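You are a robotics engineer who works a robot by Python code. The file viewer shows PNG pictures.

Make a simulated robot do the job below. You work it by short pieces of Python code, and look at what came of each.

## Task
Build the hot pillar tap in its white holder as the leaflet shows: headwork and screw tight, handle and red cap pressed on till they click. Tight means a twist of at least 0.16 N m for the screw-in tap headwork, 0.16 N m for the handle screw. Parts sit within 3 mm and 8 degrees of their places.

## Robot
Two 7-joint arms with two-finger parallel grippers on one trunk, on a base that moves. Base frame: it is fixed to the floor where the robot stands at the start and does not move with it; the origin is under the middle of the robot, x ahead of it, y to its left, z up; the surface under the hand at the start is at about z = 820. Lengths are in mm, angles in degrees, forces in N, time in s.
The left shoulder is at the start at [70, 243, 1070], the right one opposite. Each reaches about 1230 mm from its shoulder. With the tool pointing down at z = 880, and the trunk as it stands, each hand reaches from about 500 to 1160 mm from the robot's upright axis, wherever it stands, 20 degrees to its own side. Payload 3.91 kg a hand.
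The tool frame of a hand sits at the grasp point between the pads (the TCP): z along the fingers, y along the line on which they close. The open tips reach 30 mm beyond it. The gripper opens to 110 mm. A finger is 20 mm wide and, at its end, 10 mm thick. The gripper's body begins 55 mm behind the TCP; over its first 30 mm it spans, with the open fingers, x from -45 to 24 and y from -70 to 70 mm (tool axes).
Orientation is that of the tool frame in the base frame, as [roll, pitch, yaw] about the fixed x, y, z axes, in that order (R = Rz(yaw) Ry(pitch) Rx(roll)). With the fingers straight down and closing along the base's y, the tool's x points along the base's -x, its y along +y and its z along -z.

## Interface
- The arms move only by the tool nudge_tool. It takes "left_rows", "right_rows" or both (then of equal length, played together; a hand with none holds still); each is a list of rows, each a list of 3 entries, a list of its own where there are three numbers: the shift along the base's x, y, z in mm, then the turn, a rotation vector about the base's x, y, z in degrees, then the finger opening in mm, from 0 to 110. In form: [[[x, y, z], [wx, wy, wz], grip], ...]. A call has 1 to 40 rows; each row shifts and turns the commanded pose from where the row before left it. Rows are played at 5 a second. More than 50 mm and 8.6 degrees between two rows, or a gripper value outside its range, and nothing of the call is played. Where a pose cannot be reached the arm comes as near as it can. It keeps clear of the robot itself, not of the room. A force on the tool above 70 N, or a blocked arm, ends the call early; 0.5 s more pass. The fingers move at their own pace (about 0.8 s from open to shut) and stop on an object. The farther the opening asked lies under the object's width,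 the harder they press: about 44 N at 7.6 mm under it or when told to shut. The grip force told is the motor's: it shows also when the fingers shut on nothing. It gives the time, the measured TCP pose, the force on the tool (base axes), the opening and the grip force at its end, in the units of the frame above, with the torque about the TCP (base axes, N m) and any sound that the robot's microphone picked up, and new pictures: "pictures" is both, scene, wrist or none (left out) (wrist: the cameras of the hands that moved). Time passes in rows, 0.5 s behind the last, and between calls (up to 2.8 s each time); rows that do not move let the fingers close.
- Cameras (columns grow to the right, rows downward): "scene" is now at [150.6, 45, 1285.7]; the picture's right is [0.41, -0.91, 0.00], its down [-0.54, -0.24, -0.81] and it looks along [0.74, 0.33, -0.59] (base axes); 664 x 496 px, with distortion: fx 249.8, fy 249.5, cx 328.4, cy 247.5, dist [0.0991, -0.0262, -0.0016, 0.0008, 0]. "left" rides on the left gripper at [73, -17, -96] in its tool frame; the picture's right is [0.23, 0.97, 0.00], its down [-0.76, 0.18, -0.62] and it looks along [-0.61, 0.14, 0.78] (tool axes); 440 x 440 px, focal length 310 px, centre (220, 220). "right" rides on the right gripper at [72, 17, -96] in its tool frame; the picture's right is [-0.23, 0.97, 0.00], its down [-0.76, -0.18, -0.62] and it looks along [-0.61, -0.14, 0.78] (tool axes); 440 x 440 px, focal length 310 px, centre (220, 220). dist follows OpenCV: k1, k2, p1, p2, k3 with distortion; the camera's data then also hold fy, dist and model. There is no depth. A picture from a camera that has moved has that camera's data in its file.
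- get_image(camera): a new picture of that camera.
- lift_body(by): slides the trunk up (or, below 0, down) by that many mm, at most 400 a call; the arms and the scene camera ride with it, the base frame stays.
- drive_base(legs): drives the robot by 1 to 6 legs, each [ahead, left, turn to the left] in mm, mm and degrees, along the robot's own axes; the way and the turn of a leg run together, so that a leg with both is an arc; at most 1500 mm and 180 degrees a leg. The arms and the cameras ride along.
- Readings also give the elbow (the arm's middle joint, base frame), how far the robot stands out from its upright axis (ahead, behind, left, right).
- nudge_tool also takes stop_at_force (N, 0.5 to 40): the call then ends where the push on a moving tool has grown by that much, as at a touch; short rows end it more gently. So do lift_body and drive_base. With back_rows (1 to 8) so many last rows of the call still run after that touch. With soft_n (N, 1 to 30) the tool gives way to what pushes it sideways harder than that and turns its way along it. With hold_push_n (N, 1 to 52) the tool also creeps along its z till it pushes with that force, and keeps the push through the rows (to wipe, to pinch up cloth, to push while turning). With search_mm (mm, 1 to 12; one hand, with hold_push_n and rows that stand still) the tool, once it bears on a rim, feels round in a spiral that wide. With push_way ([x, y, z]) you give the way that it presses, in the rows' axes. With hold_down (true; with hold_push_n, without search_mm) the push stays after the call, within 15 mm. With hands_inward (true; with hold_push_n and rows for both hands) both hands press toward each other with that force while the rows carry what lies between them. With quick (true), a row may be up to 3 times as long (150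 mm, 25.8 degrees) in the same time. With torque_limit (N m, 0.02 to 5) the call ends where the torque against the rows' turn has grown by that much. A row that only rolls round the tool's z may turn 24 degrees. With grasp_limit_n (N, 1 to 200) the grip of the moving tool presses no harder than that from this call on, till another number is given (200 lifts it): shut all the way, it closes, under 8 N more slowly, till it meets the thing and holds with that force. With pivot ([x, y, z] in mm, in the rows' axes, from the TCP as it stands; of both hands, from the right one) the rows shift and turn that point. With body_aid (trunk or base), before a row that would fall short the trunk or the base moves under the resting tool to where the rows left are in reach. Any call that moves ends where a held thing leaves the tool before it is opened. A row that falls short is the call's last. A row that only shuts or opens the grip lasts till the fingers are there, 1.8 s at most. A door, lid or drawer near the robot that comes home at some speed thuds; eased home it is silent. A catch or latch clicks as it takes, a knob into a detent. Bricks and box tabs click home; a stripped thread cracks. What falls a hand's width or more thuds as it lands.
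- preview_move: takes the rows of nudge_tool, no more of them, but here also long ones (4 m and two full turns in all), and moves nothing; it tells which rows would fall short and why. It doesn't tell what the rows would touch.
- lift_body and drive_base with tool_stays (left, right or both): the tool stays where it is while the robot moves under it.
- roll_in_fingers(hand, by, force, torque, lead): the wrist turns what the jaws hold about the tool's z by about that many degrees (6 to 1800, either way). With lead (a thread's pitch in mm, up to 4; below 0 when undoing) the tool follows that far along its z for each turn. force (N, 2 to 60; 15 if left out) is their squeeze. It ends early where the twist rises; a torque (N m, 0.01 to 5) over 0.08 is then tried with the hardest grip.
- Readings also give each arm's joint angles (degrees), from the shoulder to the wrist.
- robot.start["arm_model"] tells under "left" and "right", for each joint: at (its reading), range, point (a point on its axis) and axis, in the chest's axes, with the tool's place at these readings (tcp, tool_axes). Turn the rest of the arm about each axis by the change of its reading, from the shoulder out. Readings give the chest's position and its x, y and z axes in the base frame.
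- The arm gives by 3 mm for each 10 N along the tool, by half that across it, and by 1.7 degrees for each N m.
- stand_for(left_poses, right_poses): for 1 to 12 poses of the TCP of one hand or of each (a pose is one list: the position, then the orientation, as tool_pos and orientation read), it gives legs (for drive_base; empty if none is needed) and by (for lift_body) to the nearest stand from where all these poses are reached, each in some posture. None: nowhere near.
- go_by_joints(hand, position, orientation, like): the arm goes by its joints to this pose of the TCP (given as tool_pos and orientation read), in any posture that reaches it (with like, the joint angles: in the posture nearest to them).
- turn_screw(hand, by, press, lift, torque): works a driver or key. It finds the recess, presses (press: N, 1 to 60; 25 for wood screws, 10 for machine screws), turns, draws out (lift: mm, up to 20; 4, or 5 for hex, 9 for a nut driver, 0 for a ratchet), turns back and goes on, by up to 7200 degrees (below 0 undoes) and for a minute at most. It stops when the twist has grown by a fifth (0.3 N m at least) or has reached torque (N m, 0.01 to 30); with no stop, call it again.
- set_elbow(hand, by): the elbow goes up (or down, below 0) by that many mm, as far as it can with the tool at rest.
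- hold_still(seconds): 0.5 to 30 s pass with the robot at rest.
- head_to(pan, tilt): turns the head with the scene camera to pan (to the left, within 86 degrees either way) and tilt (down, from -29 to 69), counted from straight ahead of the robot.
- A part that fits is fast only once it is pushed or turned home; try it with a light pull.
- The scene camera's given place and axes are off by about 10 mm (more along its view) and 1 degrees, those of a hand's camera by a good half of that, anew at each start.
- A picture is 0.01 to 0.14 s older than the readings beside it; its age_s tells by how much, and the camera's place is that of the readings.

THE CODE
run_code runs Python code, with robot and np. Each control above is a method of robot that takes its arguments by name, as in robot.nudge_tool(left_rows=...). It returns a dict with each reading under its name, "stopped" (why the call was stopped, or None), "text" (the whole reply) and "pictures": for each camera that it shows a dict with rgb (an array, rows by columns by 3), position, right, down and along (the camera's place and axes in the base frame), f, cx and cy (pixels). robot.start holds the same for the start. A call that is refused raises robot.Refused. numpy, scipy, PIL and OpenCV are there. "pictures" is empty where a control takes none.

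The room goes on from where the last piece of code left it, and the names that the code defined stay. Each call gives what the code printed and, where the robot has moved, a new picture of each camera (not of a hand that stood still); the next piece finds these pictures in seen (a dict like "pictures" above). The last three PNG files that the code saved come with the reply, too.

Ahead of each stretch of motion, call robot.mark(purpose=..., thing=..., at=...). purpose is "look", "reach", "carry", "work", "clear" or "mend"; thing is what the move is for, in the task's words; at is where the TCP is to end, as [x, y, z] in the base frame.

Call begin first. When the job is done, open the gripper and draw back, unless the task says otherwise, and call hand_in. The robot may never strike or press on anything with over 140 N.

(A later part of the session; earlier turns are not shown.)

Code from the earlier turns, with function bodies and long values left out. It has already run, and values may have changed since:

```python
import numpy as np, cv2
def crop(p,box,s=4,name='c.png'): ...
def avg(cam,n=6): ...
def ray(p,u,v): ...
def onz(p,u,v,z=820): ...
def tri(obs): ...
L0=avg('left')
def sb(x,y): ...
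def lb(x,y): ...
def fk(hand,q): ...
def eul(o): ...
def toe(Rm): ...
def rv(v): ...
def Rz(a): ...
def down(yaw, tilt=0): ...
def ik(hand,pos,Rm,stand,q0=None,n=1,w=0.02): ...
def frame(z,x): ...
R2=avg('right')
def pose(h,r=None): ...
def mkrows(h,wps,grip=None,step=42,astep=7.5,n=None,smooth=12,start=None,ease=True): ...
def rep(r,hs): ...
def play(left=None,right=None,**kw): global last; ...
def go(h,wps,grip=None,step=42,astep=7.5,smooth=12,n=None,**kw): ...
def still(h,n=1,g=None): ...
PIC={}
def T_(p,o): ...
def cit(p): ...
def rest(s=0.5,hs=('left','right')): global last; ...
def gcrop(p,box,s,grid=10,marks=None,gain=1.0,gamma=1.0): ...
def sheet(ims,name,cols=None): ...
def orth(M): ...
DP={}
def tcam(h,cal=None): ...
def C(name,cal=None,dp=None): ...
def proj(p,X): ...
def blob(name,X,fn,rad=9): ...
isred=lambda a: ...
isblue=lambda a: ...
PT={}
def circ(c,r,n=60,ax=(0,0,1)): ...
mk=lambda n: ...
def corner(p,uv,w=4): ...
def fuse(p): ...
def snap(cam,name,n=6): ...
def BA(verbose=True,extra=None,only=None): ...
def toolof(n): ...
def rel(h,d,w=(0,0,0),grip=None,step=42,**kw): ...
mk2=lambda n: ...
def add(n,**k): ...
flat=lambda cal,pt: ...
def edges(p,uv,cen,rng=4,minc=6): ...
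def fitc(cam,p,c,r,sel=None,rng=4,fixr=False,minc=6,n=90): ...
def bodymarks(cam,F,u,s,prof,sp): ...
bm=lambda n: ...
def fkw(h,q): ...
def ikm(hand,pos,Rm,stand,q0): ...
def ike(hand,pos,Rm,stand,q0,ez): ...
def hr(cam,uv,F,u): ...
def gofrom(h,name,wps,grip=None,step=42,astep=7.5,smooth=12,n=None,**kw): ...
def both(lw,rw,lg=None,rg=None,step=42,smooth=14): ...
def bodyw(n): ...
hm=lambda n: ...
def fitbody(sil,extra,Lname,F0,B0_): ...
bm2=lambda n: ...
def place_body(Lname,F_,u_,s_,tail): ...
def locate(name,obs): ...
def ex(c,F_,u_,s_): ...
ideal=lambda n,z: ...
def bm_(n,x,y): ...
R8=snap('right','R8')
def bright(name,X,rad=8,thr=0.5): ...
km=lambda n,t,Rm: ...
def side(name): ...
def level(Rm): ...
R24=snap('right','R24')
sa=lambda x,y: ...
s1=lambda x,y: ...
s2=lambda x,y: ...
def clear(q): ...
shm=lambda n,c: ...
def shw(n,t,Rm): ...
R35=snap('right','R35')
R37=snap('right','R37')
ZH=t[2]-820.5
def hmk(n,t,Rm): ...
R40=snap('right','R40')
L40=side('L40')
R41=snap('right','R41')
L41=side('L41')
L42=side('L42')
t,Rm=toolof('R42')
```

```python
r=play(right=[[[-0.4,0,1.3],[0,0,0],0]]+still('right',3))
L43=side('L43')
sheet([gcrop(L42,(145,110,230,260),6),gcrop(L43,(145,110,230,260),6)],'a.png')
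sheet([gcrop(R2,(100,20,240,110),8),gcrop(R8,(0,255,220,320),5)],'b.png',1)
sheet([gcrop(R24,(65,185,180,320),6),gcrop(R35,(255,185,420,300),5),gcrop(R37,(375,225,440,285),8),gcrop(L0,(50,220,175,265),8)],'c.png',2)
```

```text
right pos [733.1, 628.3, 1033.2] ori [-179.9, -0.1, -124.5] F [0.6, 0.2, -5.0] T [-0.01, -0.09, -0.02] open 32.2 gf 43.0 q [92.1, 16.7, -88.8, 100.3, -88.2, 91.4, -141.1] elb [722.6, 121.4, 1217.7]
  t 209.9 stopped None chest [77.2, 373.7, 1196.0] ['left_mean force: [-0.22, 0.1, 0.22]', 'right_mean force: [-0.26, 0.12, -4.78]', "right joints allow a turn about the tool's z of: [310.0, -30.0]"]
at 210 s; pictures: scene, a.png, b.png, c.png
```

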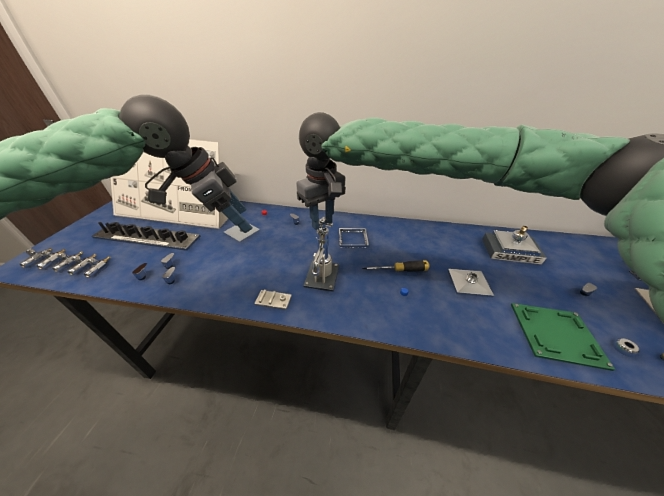

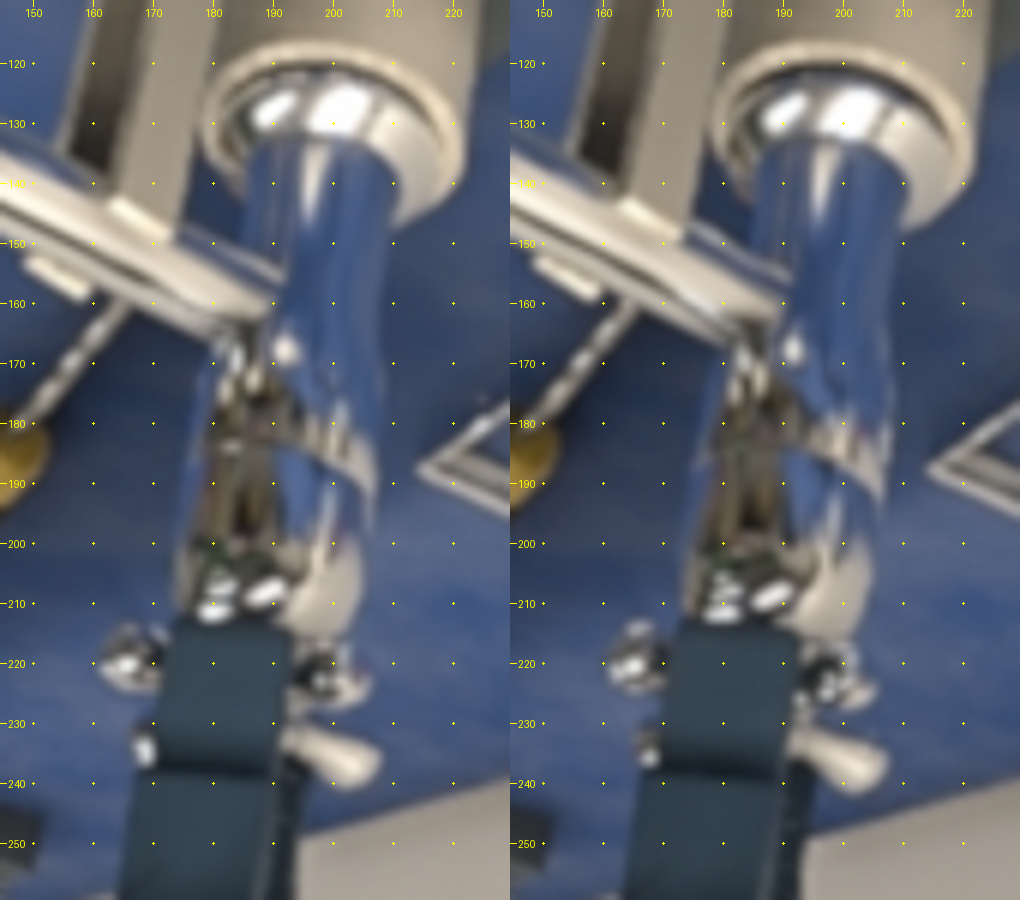

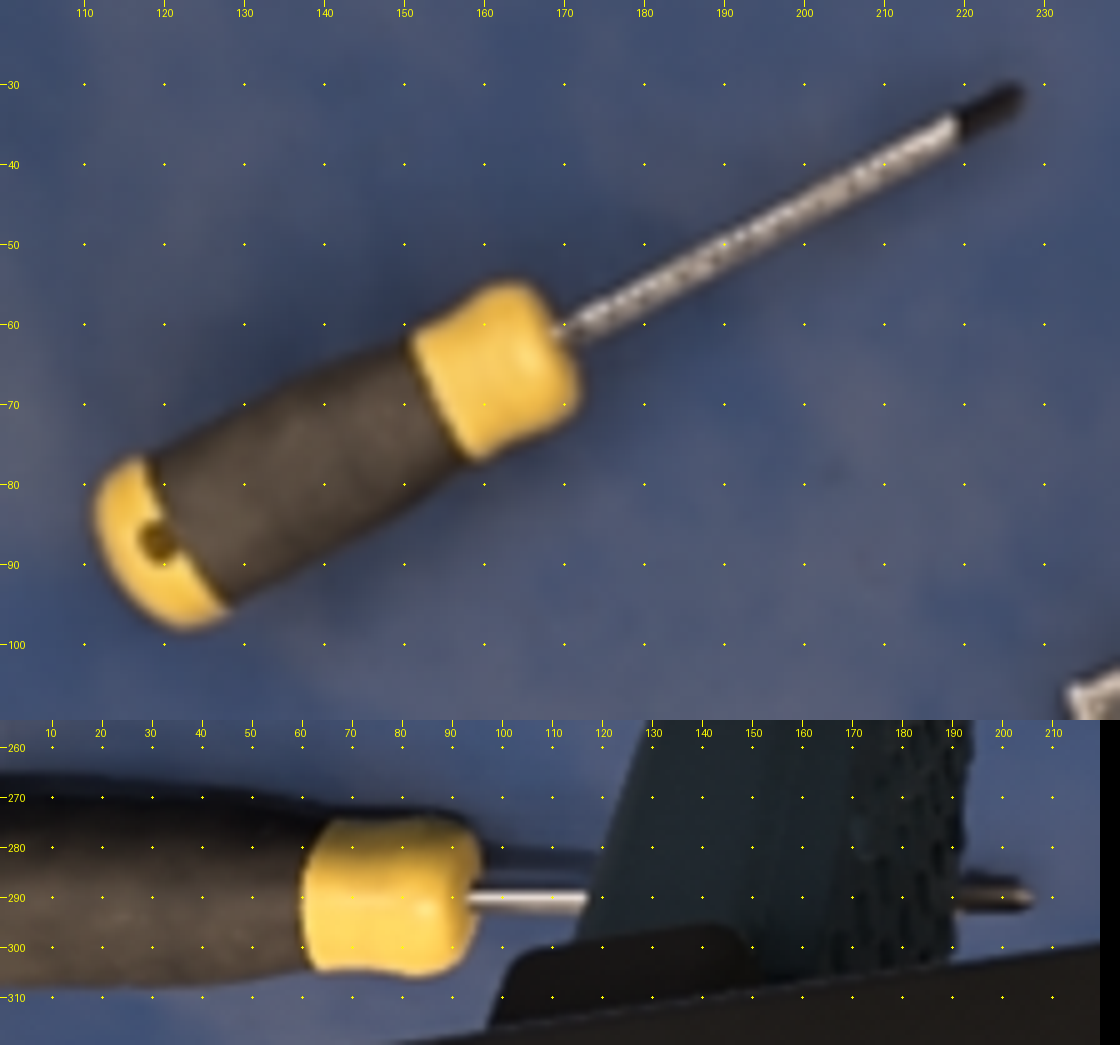

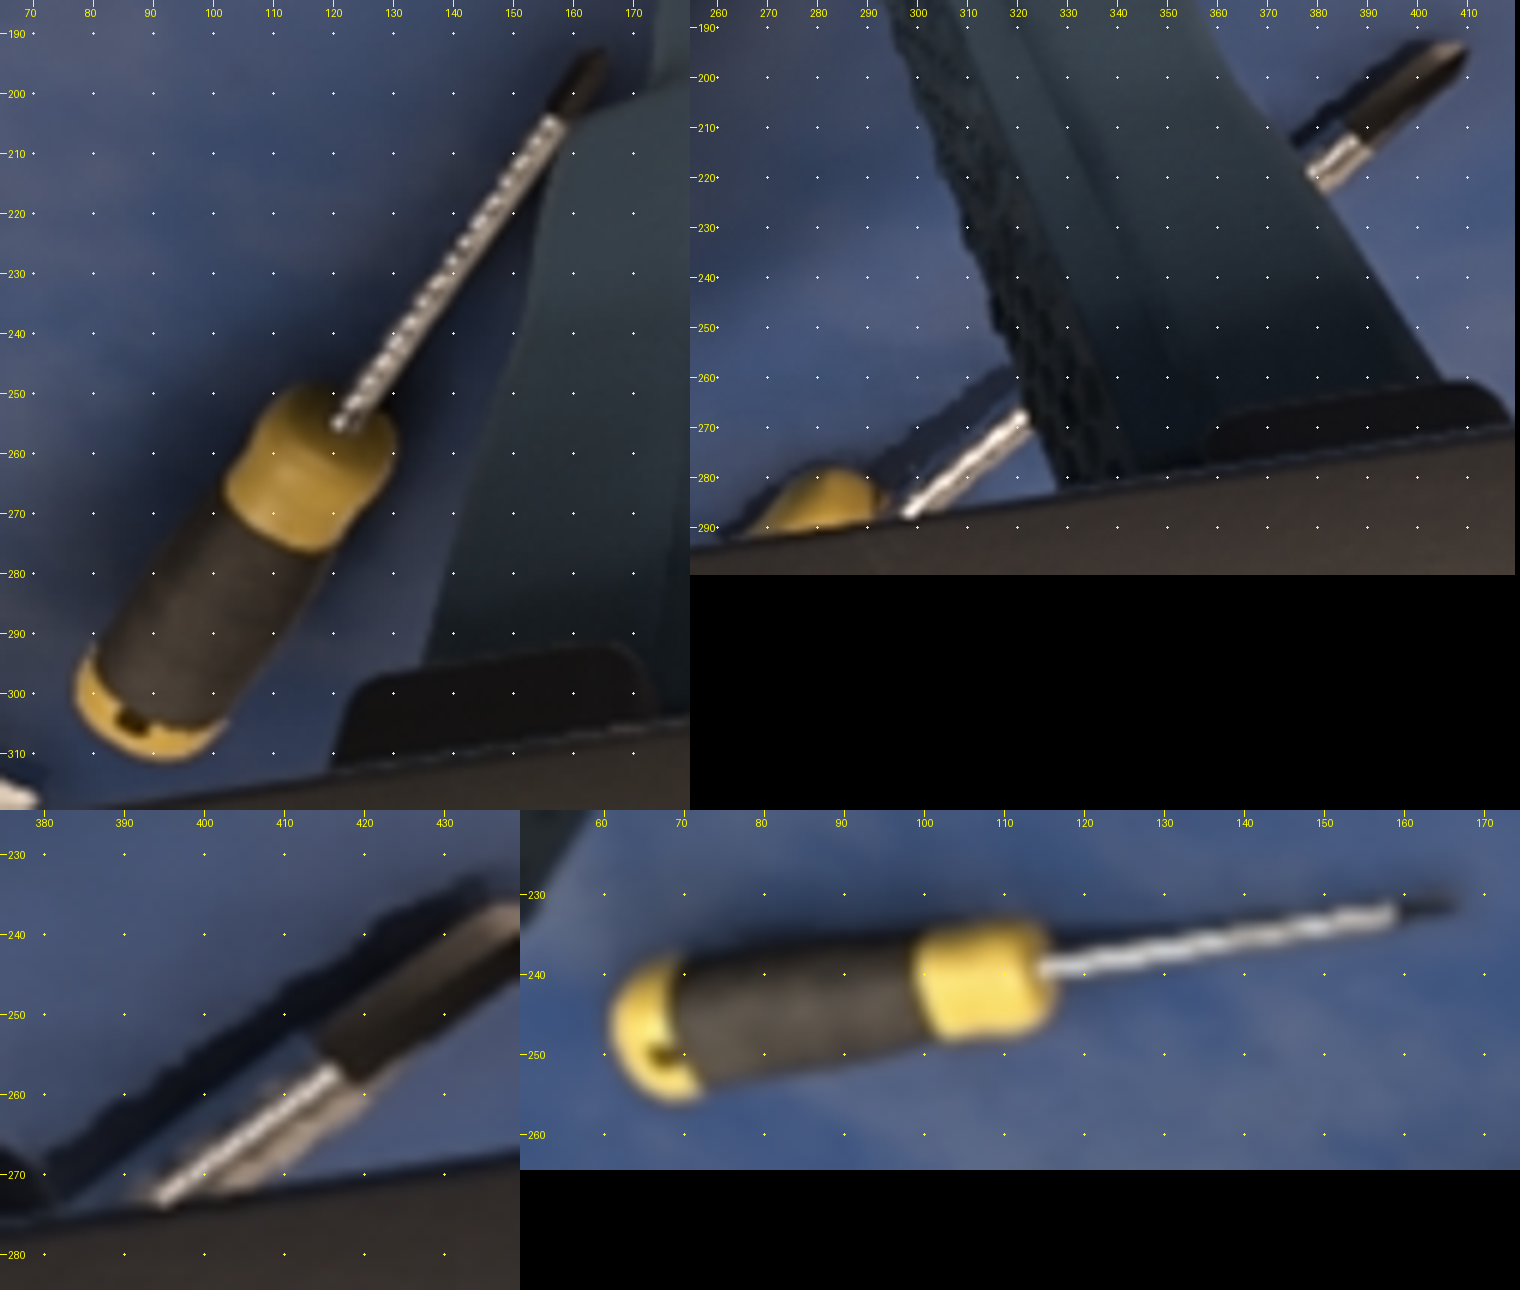

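```python
play(right=[[[0,0,-1.0],[0,0,0],0],[[0,0,-1.0],[0,0,0],0]])
robot.mark(purpose="clear", thing="cross handle", at=[687,485,1050])
p,Rm=pose('right')
play(right=still('right',1,50)+mkrows('right',[(p+[0,0,38],Rm),([718,575,1075],down(60,10)),([687,485,1050],down(72,35))],grip=60,smooth=8)+still('right',1,80))
L44=side('L44');R43=snap('right','R43')
Sc=PT['Sc'].copy();Rsc=down(-18)
robot.mark(purpose="reach", thing="handle screw", at=[float(Sc[0]),float(Sc[1]),864.5])
play(left=mkrows('left',[([Sc[0],Sc[1]+6,935],Rsc),([Sc[0],Sc[1],893],Rsc)],grip=24))
r=play(left=[[[0,0,-5],[0,0,0],24]]*2,stop_at_force=3)
L45=snap('left','L45')
sheet([gcrop(L44,(150,190,225,260),9),gcrop(R43,(190,170,300,270),7)],'a.png')
sheet([gcrop(L45,(170,110,280,210),9,marks=[(proj(C('L45'),circ(Sc,4.3,20)),'lime'),(proj(C('L45'),circ([Sc[0],Sc[1],836],8,30)),'red')])],'b.png')
```

```text
right pos [733.9, 628.6, 1030.8] ori [-179.9, -0.2, -124.5] F [0.0, -1.4, -2.9] T [-0.02, -0.01, -0.04] open 32.2 gf 42.9 q [92.1, 16.7, -88.8, 100.2, -88.2, 91.4, -141.2] elb [721.5, 122.9, 1215.7]
  t 210.6 stopped None chest [77.1, 373.7, 1196.1] ["right joints allow a turn about the tool's z of: [310.0, -30.0]"]
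right pos [684.5, 483.0, 1052.6] ori [179.7, 34.9, -108.4] F [-0.1, 0.1, 0.1] T [-0.02, -0.01, 0.02] open 79.9 gf 0.1 q [84.1, 43.6, -81.0, 128.9, -105.3, 64.3, -153.6] elb [653.9, -122.7, 1156.8]
  t 213.4 stopped None chest [76.5, 371.4, 1193.0] ["right joints allow a turn about the tool's z of: [350.0, -20.0]"]
left pos [594.2, 691.6, 895.3] ori [179.9, 0.1, 161.8] F [0.4, -1.0, 0.2] T [0.01, 0.03, 0.0] open 24.5 gf 0.1 q [59.8, 56.4, -69.1, 129.9, 73.9, -96.5, 40.7] elb [300.4, 1096.6, 1042.4]
  t 215.4 stopped None chest [77.3, 371.2, 1194.5] ["left joints allow a turn about the tool's z of: [210.0, -140.0]"]
left pos [595.0, 691.8, 883.8] ori [179.9, 0.0, 161.8] F [0.2, -0.1, 0.3] T [-0.03, -0.01, -0.06] open 24.5 gf 0.0 q [59.1, 56.3, -69.5, 129.6, 73.0, -95.9, 40.4] elb [299.0, 1096.2, 1038.7]
  t 216.2 stopped None chest [77.5, 371.1, 1194.4] ["left joints allow a turn about the tool's z of: [210.0, -140.0]"]
at 216 s; pictures: scene, right, left, a.png, b.png
```

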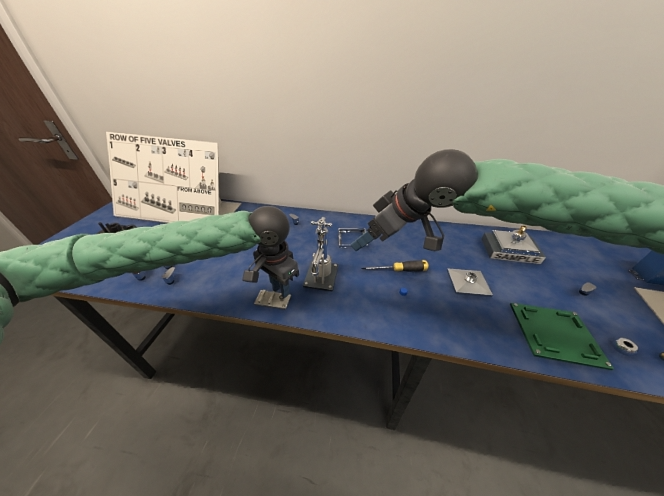

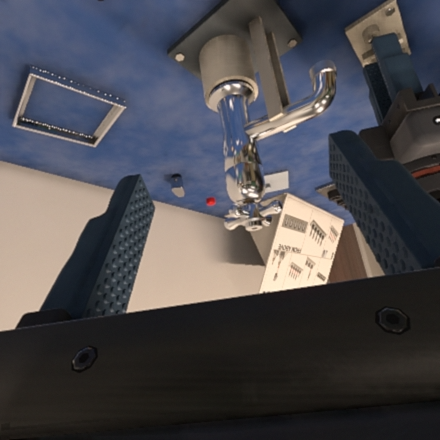

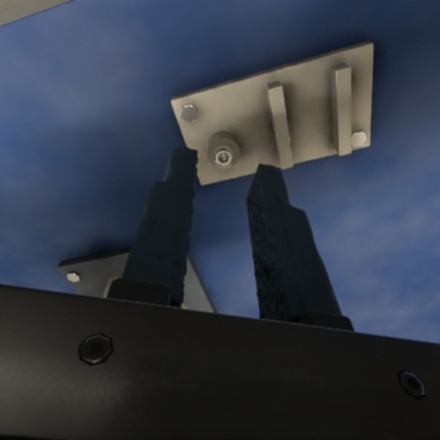

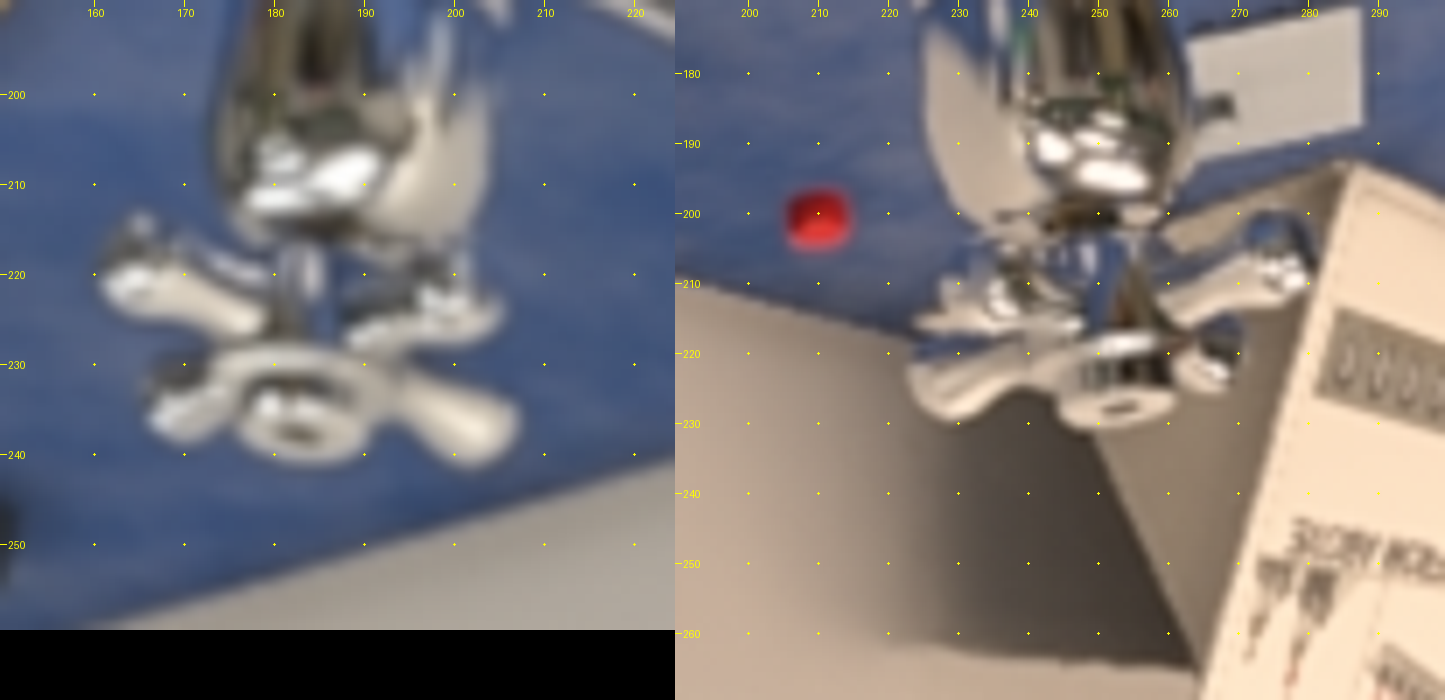

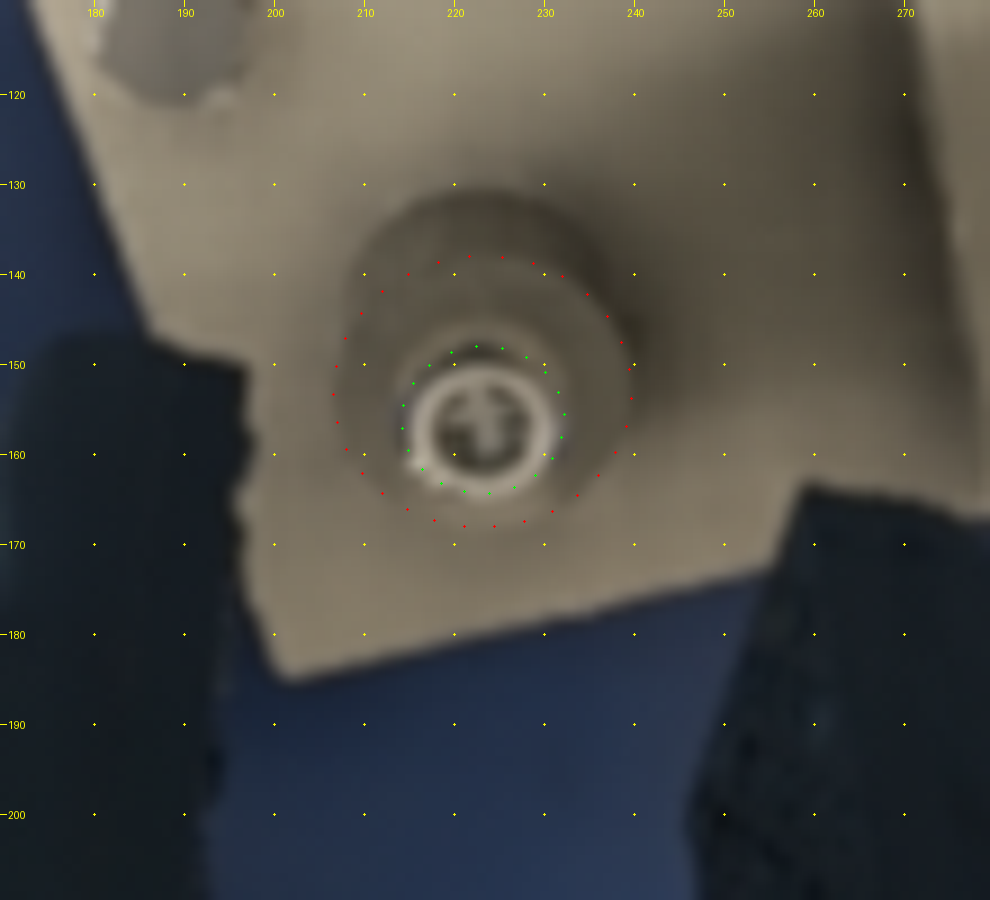

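```python
tcl=tcam('left');t,Rm=toolof('L45');s45=onz(C('L45'),223.2,157.2,839.8);d=s45-t;print(d,Rm.T@d)
r=play(left=[[[d[0],d[1],-5],[0,0,0],12.5],[[0,0,-5],[0,0,0],12.5],[[0,0,-3],[0,0,0],12.5]],stop_at_force=3)
L46=snap('left','L46');t,Rm=toolof('L46')
sheet([gcrop(L46,(180,125,270,205),10,marks=[(proj(tcl,circ([0,0,t[2]-839.8],4.3,20)),'lime')],gamma=0.75)],'b.png')
```

```text
[ -0.57   0.33 -43.94] [ 0.69  0.11 43.94]
left pos [594.1, 691.6, 871.6] ori [-180.0, 0.0, 161.8] F [0.1, -0.1, -0.4] T [0.01, 0.03, -0.02] open 12.6 gf 0.1 q [58.2, 56.1, -70.0, 129.2, 71.9, -95.1, 40.2] elb [297.8, 1093.1, 1031.0]
  t 217.2 stopped None chest [77.4, 371.0, 1194.4] ["left joints allow a turn about the tool's z of: [210.0, -140.0]"]
at 217 s; pictures: scene, left, b.png
```

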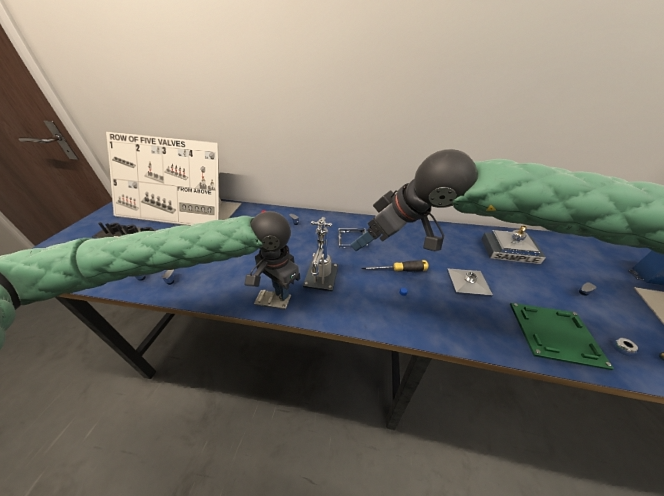

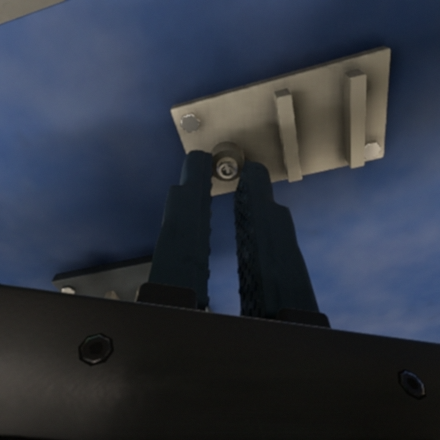

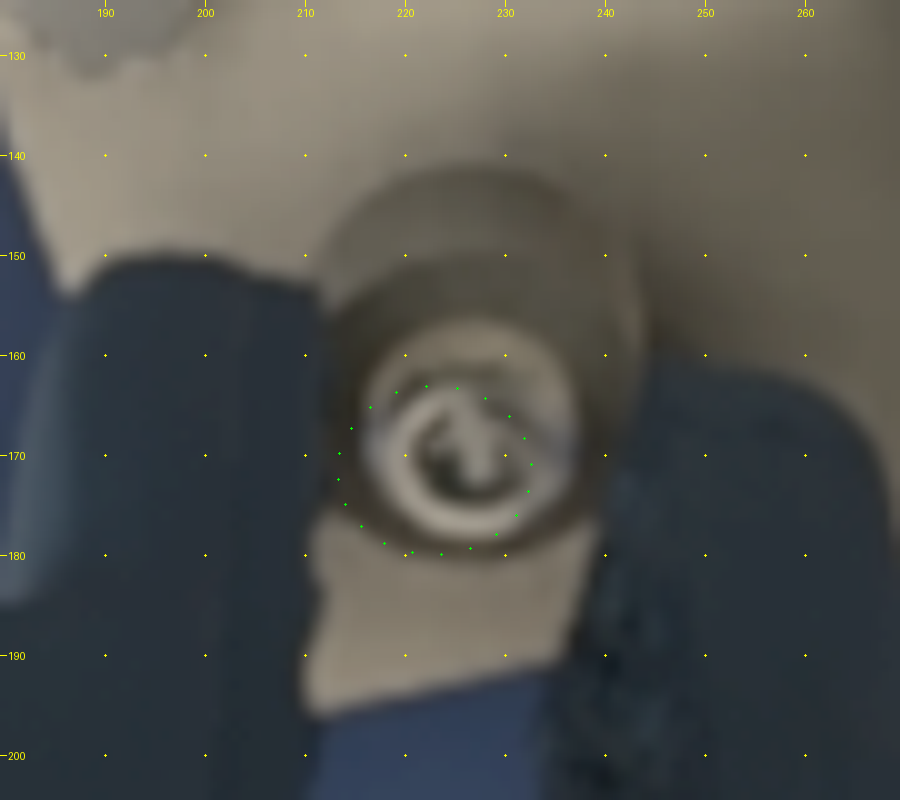

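```python
d=onz(C('L46'),226.3,170.3,839.8)-t;print(d,Rm.T@d)
r=play(left=[[[d[0],d[1],-0.5],[0,0,0],12.5]]+[[[0,0,-1.2],[0,0,0],12.5]]*9,stop_at_force=2)
L47=snap('left','L47');t,Rm=toolof('L47');print(t)
sheet([gcrop(L47,(180,125,270,205),10,marks=[(proj(tcl,circ([0,0,t[2]-839.8],4.3,20)),'lime')],gamma=0.75)],'b.png')
```

```text
[ -0.57   1.52 -31.61] [ 1.03  1.28 31.61]
left pos [591.4, 693.5, 863.8] ori [-180.0, 0.0, 161.8] F [-1.1, 0.2, 2.3] T [0.09, 0.03, 0.02] open 12.7 gf 0.7 q [57.6, 56.5, -70.2, 129.2, 71.2, -94.6, 40.0] elb [292.2, 1093.1, 1032.0]
  t 219.3 stopped stopped in row 8 (left hand): the force on the tool changed by as much as was asked; the commanded pose now lies on the row's line, as far along as the tool got chest [77.3, 371.1, 1194.4] ["left joints allow a turn about the tool's z of: [210.0, -140.0]", "stopped in row 8 (left hand): the force on the tool changed by as much as was asked; the commanded pose now lies on the row's line, as far along as the tool got"]
[591.68 693.42 864.29]
at 219 s; pictures: scene, left, b.png
```

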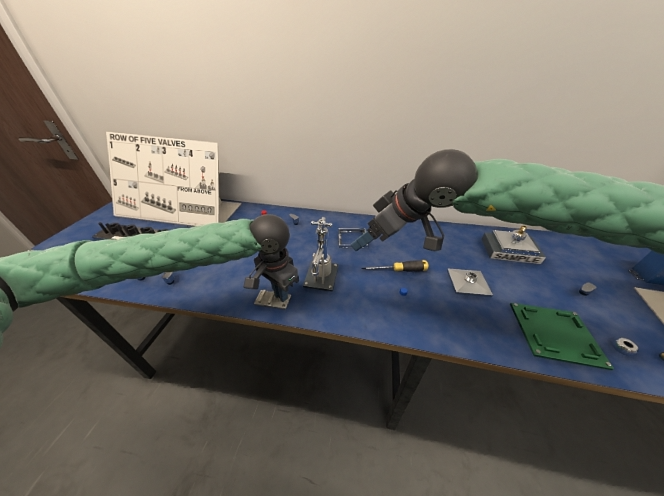

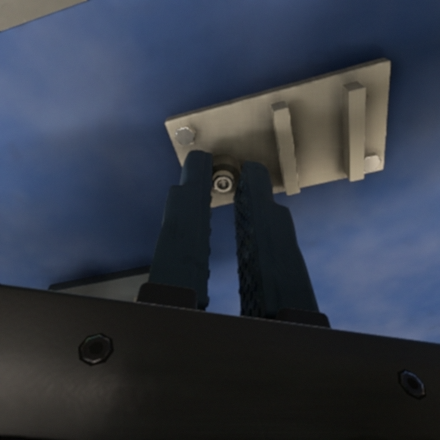

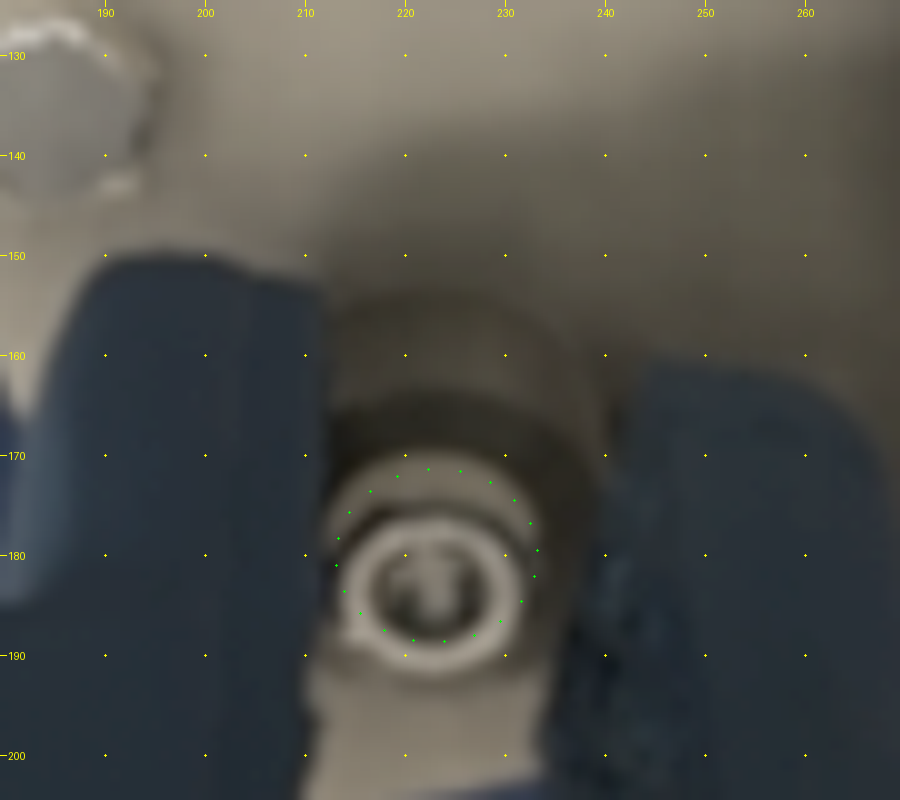

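```python
play(left=[[[0.6,-0.2,0.7],[0,0,0],12.5]]+still('left',3,0),grasp_limit_n=18)
L48=snap('left','L48');t48,_=toolof('L48');print(t48)
robot.mark(purpose="carry", thing="handle screw into the handle", at=[732,628.5,1048])
play(left=[[[0,0,4],[0,0,0],0],[[0,0,7],[0,0,0],0],[[0,0,12],[0,0,0],0]])
L49=snap('left','L49');R44=snap('right','R44')
sheet([gcrop(L48,(190,135,260,205),9,gamma=0.75),gcrop(L49,(190,135,260,205),9,gamma=0.75),gcrop(R44,(335,0,440,100),6)],'b.png')
```

```text
left pos [591.8, 692.2, 866.7] ori [179.9, 0.1, 161.8] F [0.5, 1.2, 2.2] T [0.01, 0.03, -0.01] open 7.7 gf 30.6 q [57.6, 56.4, -70.1, 129.3, 71.1, -94.6, 40.1] elb [291.7, 1094.3, 1030.7]
  t 220.4 stopped None chest [77.2, 371.1, 1194.5] ['left_mean force: [-0.17, 0.8, 0.43]', 'right_mean force: [-0.39, 0.35, 0.03]', "left joints allow a turn about the tool's z of: [210.0, -140.0]"]
[591.84 692.33 866.12]
left pos [591.9, 693.0, 889.4] ori [-180.0, 0.2, 161.8] F [-0.2, -0.1, -0.1] T [0.01, -0.01, 0.01] open 7.7 gf 30.0 q [58.9, 56.5, -68.8, 130.0, 73.3, -96.1, 40.5] elb [294.3, 1096.8, 1038.3]
  t 221.4 stopped None chest [77.3, 371.0, 1194.4] ["left joints allow a turn about the tool's z of: [210.0, -140.0]"]
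at 221 s; pictures: scene, left, b.png
```

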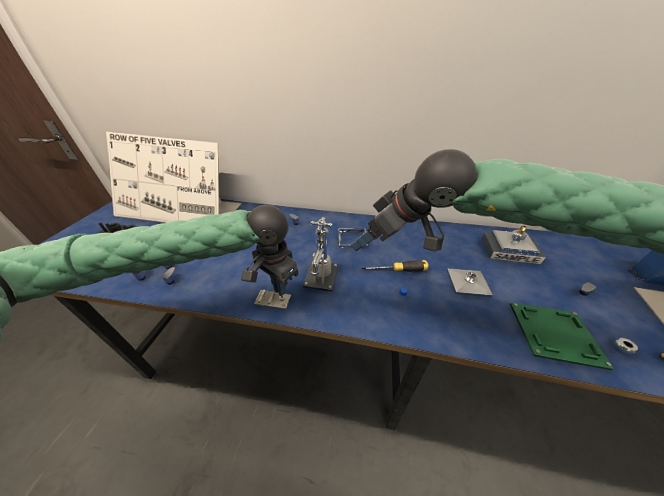

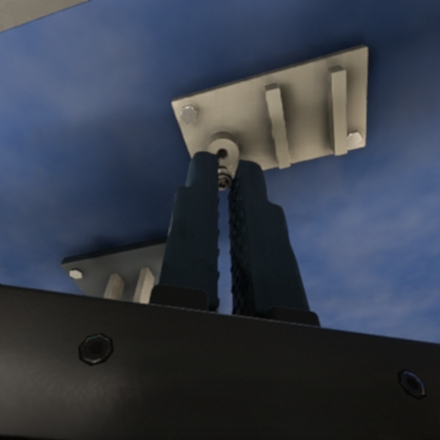

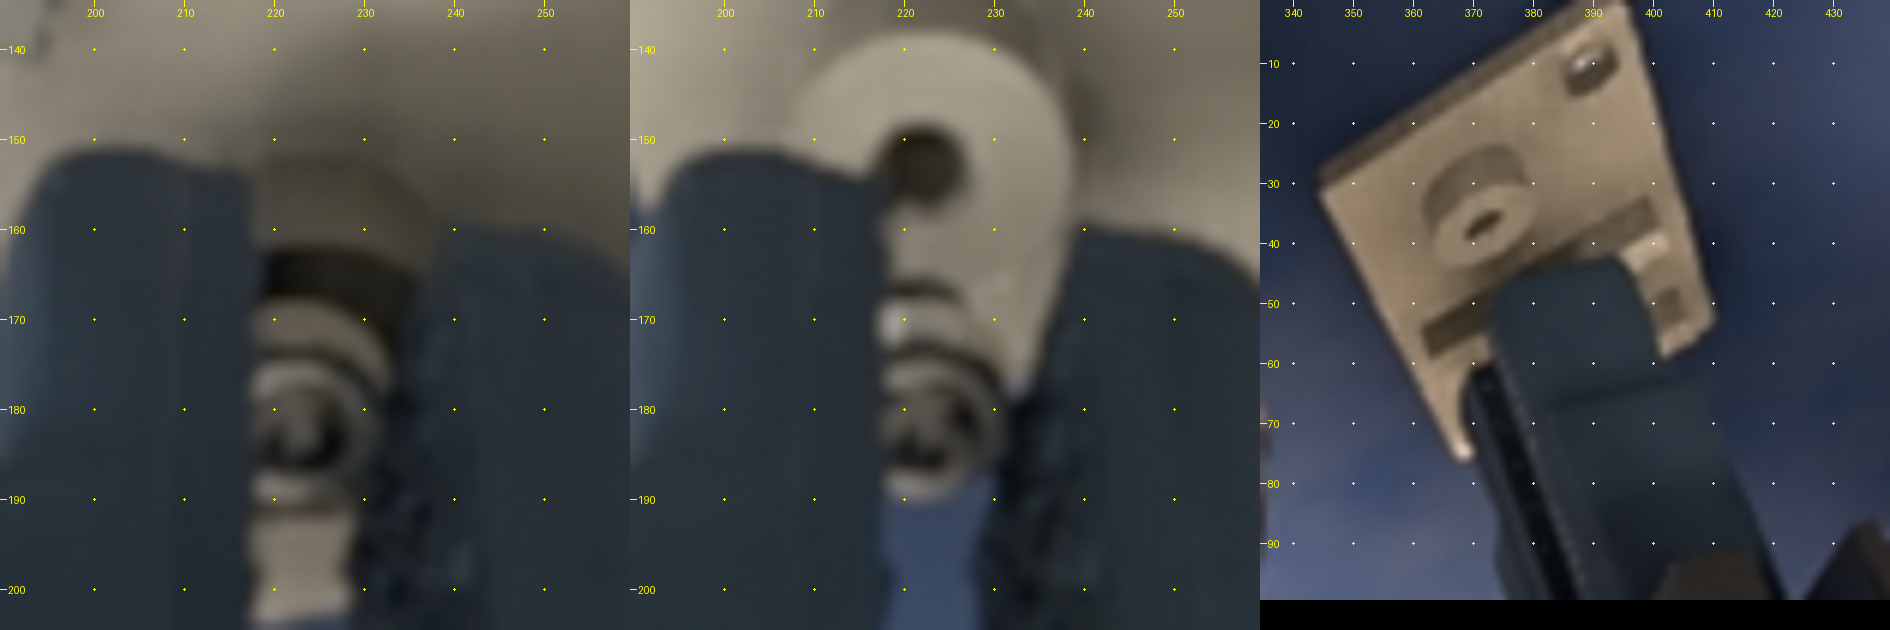

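```python
def rloc(name):
    p=PIC[name];ob={k:bright(name,PT[k],7) for k in ('b2','b4')}
    for k in ('f1','f2','f3','f4','D'):
        uv=proj(C(name),PT[k])[0]
        if 6<uv[0]<433 and 6<uv[1]<280:
            q=corner(p,uv,3)
            if np.linalg.norm(q-uv)<3: ob[k]=q
    ob={k:v for k,v in ob.items() if v};x=locate(name,ob);return x,(proj(C(name),[PT[k] for k in ob])-np.array(list(ob.values()))).round(1).tolist()
print(rloc('R43'))
HT,e=tri([(C('L44'),182.7,237.5),(C('R43'),253.3,227.7)]);print(HT,e)
t,Rm=toolof('L49');S_t=np.array([-1.2,0,28.5])
tsx=HT+[0,0,30]-Rsc@S_t
play(left=mkrows('left',[(t+[0,0,110],Rsc),([640,675,1085],Rsc),(tsx+[0,0,14],Rsc),(tsx,Rsc)],start=(t,Rm)))
r=play(left=[[[0,0,-3.5],[0,0,0],0]]*3,stop_at_force=2)
L50=snap('left','L50');R45=snap('right','R45',10);print(rloc('R45'));t,Rm=toolof('L50');print(t,t+Rm@S_t)
smk=lambda n,t,Rm:[(proj(C(n),circ(HT,7.4,30)),'lime'),(proj(C(n),[HT+[0,0,z] for z in np.linspace(0,20,15)]),'lime'),(proj(C(n),[t+Rm@(S_t+[0,0,z]) for z in np.linspace(0,10,13)]),'red')]
sheet([gcrop(L50,(165,95,280,205),7,marks=smk('L50',t,Rm)),gcrop(R45,(225,205,290,275),11,marks=smk('R45',t,Rm))],'b.png')
```

```text
(array([ 0.41,  0.41, -0.06,  0.08, -0.13,  0.07]), [[0.4, 0.5], [-0.0, 0.1], [0.1, -1.0], [1.4, 1.5], [-0.6, -0.5], [-0.9, -0.3]])
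[ 733.72  628.07 1019.31] [0.03, 0.03]
left pos [733.1, 627.5, 1076.4] ori [179.7, -0.2, 162.2] F [-0.2, -0.1, 0.5] T [0.0, 0.04, 0.02] open 7.7 gf 29.6 q [84.9, 42.1, -74.7, 113.2, 90.5, -102.6, 42.2] elb [446.5, 1026.7, 1167.2]
  t 223.7 stopped None chest [78.2, 370.7, 1194.4] ["left joints allow a turn about the tool's z of: [210.0, -130.0]"]
left pos [735.1, 625.5, 1068.3] ori [179.7, -0.2, 162.2] F [-0.1, 0.0, 0.3] T [0.03, 0.01, 0.0] open 7.7 gf 30.7 q [84.2, 42.0, -75.0, 113.2, 89.7, -102.0, 42.2] elb [445.9, 1029.1, 1162.2]
  t 224.6 stopped None chest [78.6, 370.3, 1194.4] ["left joints allow a turn about the tool's z of: [210.0, -130.0]"]
(array([-0.72, -0.49,  0.04, -0.02, -0.15, -0.01]), [[0.1, 0.3], [0.5, 0.3], [0.2, -1.0], [2.4, 1.1], [-2.2, 0.6], [0.3, -0.6], [-0.8, -0.5]])
[ 734.89  625.88 1067.87] [ 735.98  625.7  1039.36]
at 225 s; pictures: scene, left, b.png
```

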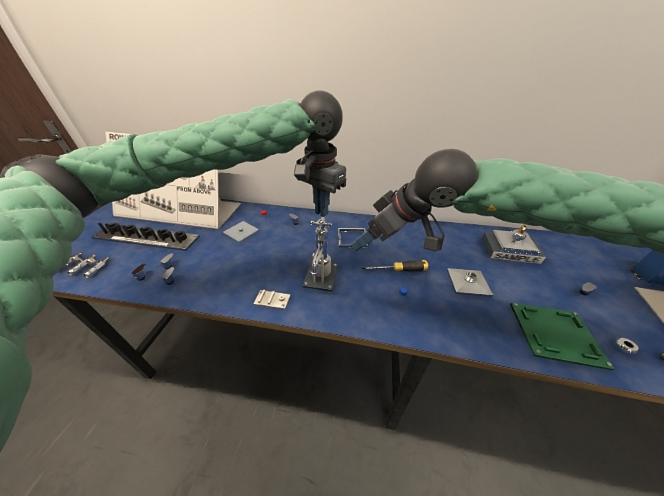

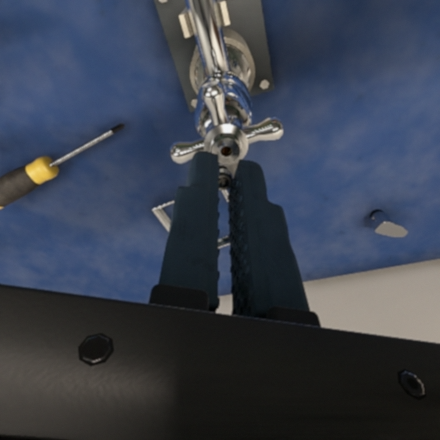

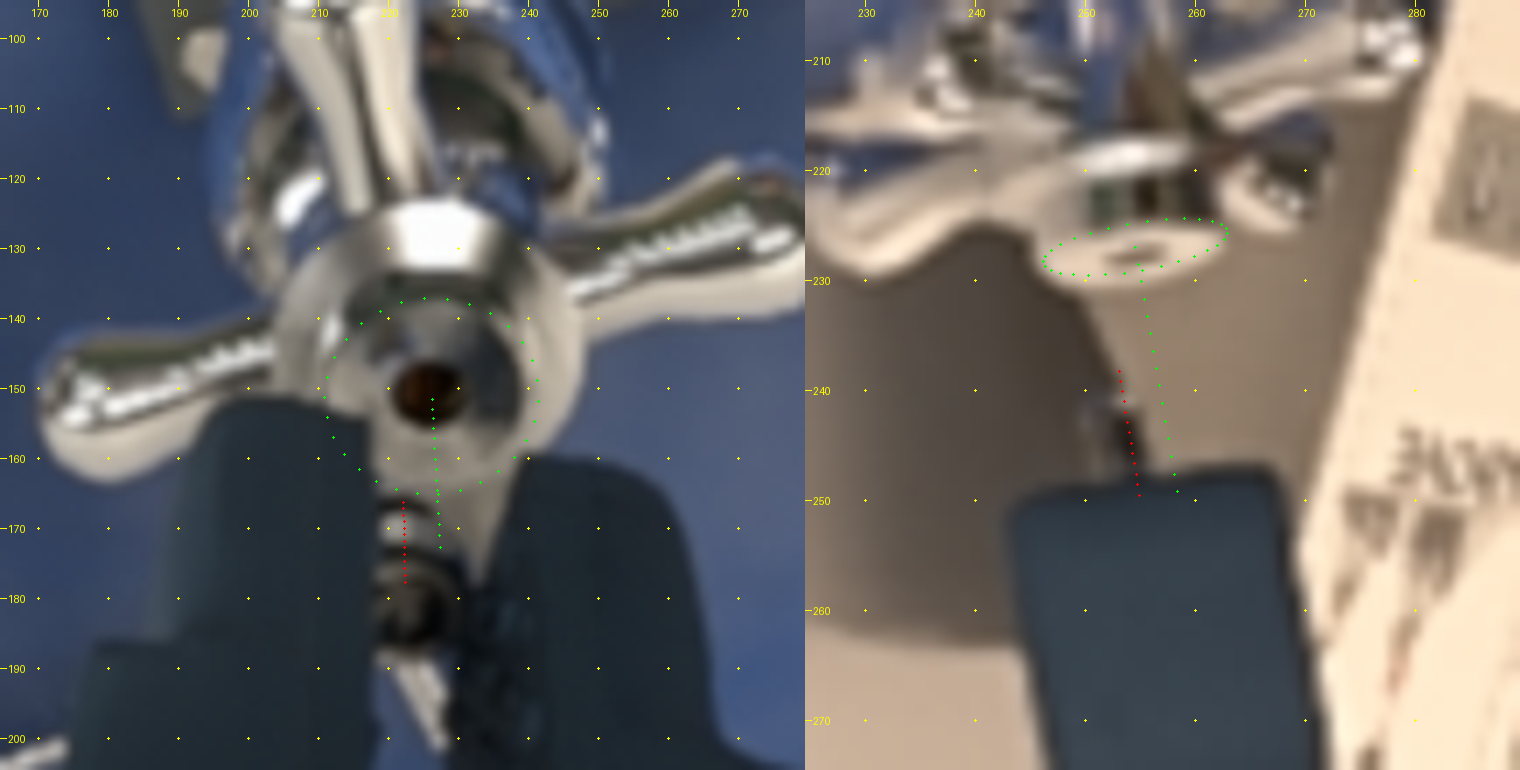

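```python
se=tri([(C('L50'),222.3,169.5),(C('R45'),252.4,241.3)]);ho=tri([(C('L50'),225.9,150.9),(C('R45'),254.6,227.6)]);print(se,ho,Rm.T@(se[0]-t));d=ho[0]-se[0];print(d)
r=play(left=[[[d[0]/2,d[1]/2,-3],[0,0,0],0],[[d[0]/2,d[1]/2,-3],[0,0,0],0],[[0,0,d[2]+6+4],[0,0,0],0]]+still('left',1),stop_at_force=2)
L51=snap('left','L51');R46=snap('right','R46',10);DP['R46']=DP['R45'];t,Rm=toolof('L51');print(t)
sheet([gcrop(L51,(165,95,280,205),7,marks=smk('L51',t,Rm)),gcrop(R46,(230,210,280,260),15,marks=smk('R46',t,Rm))],'b.png')
```

```text
(array([ 736.69,  625.69, 1031.71]), [0.34, 0.34]) (array([ 733.43,  627.89, 1019.78]), [0.28, 0.28]) [-1.9   0.16 36.15]
[ -3.26   2.2  -11.93]
left pos [731.6, 628.3, 1059.3] ori [179.7, -0.2, 162.2] F [0.6, 0.5, -0.5] T [0.02, -0.01, 0.01] open 7.7 gf 30.1 q [83.5, 42.6, -75.2, 113.8, 89.2, -101.6, 42.1] elb [444.1, 1031.8, 1158.9]
  t 225.6 stopped None chest [78.5, 370.4, 1194.4] ["left joints allow a turn about the tool's z of: [210.0, -130.0]"]
[ 731.6   628.58 1058.76]
at 226 s; pictures: scene, left, b.png
```

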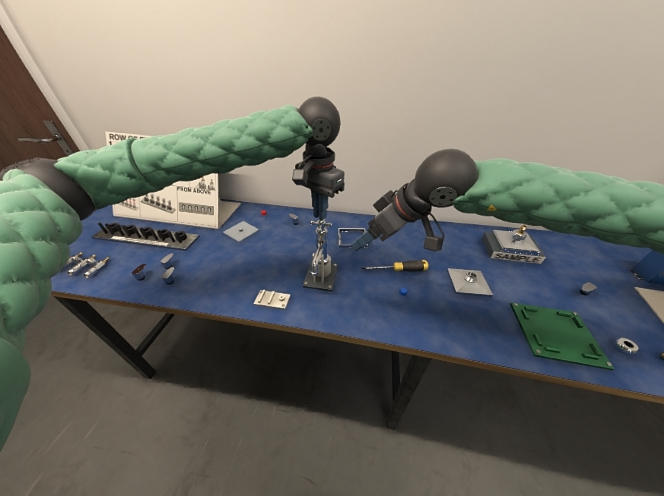

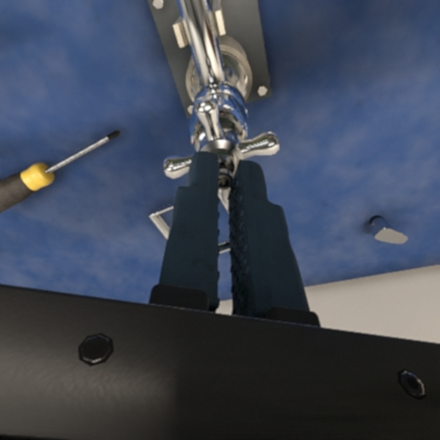

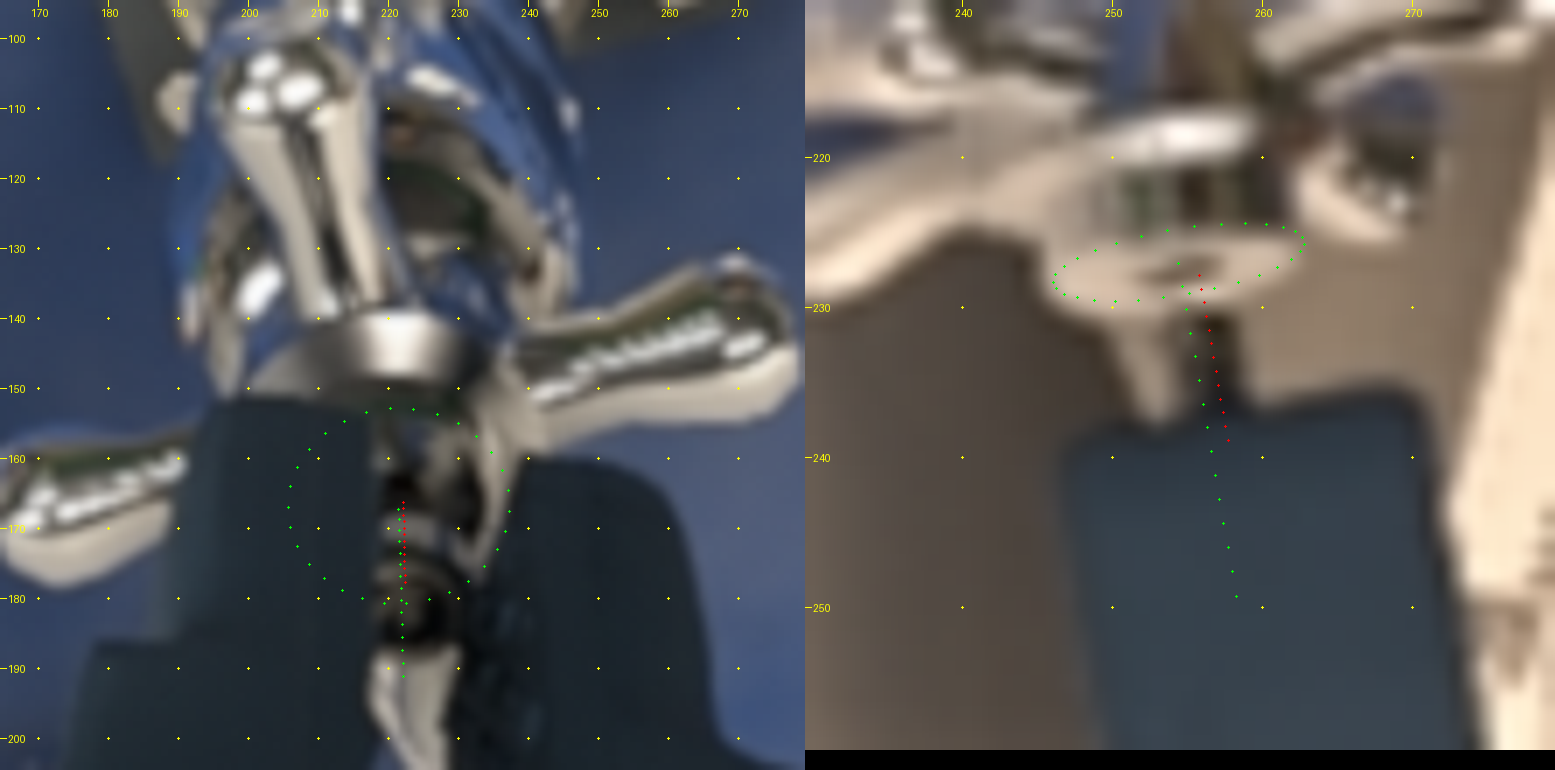

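```python
r=play(left=[[[0.2,-0.45,-0.8],[0,0,0],0]]+[[[0,0,-0.9],[0,0,0],0]]*12,stop_at_force=2)
L52=snap('left','L52');R47=snap('right','R47',10);DP['R47']=DP['R45'];t,Rm=toolof('L52');print(t,'end',t[2]-36.2)
sheet([gcrop(L52,(165,95,280,205),7,marks=smk('L52',t,Rm)),gcrop(R47,(230,210,280,260),15,marks=smk('R47',t,Rm))],'b.png')
```

```text
left pos [731.9, 628.8, 1053.9] ori [179.7, -0.2, 162.2] F [0.2, -0.1, -0.7] T [-0.06, -0.02, 0.02] open 7.7 gf 29.9 q [83.1, 42.6, -75.4, 113.9, 88.7, -101.3, 42.1] elb [442.0, 1028.4, 1154.1]
  t 227.6 stopped stopped in row 8 (left hand): the force on the tool changed by as much as was asked; the commanded pose now lies on the row's line, as far along as the tool got chest [78.5, 370.4, 1194.4] ["left joints allow a turn about the tool's z of: [210.0, -130.0]", "stopped in row 8 (left hand): the force on the tool changed by as much as was asked; the commanded pose now lies on the row's line, as far along as the tool got"]
[ 731.9   629.34 1053.73] end 1017.5262874164548
at 228 s; pictures: scene, left, b.png
```

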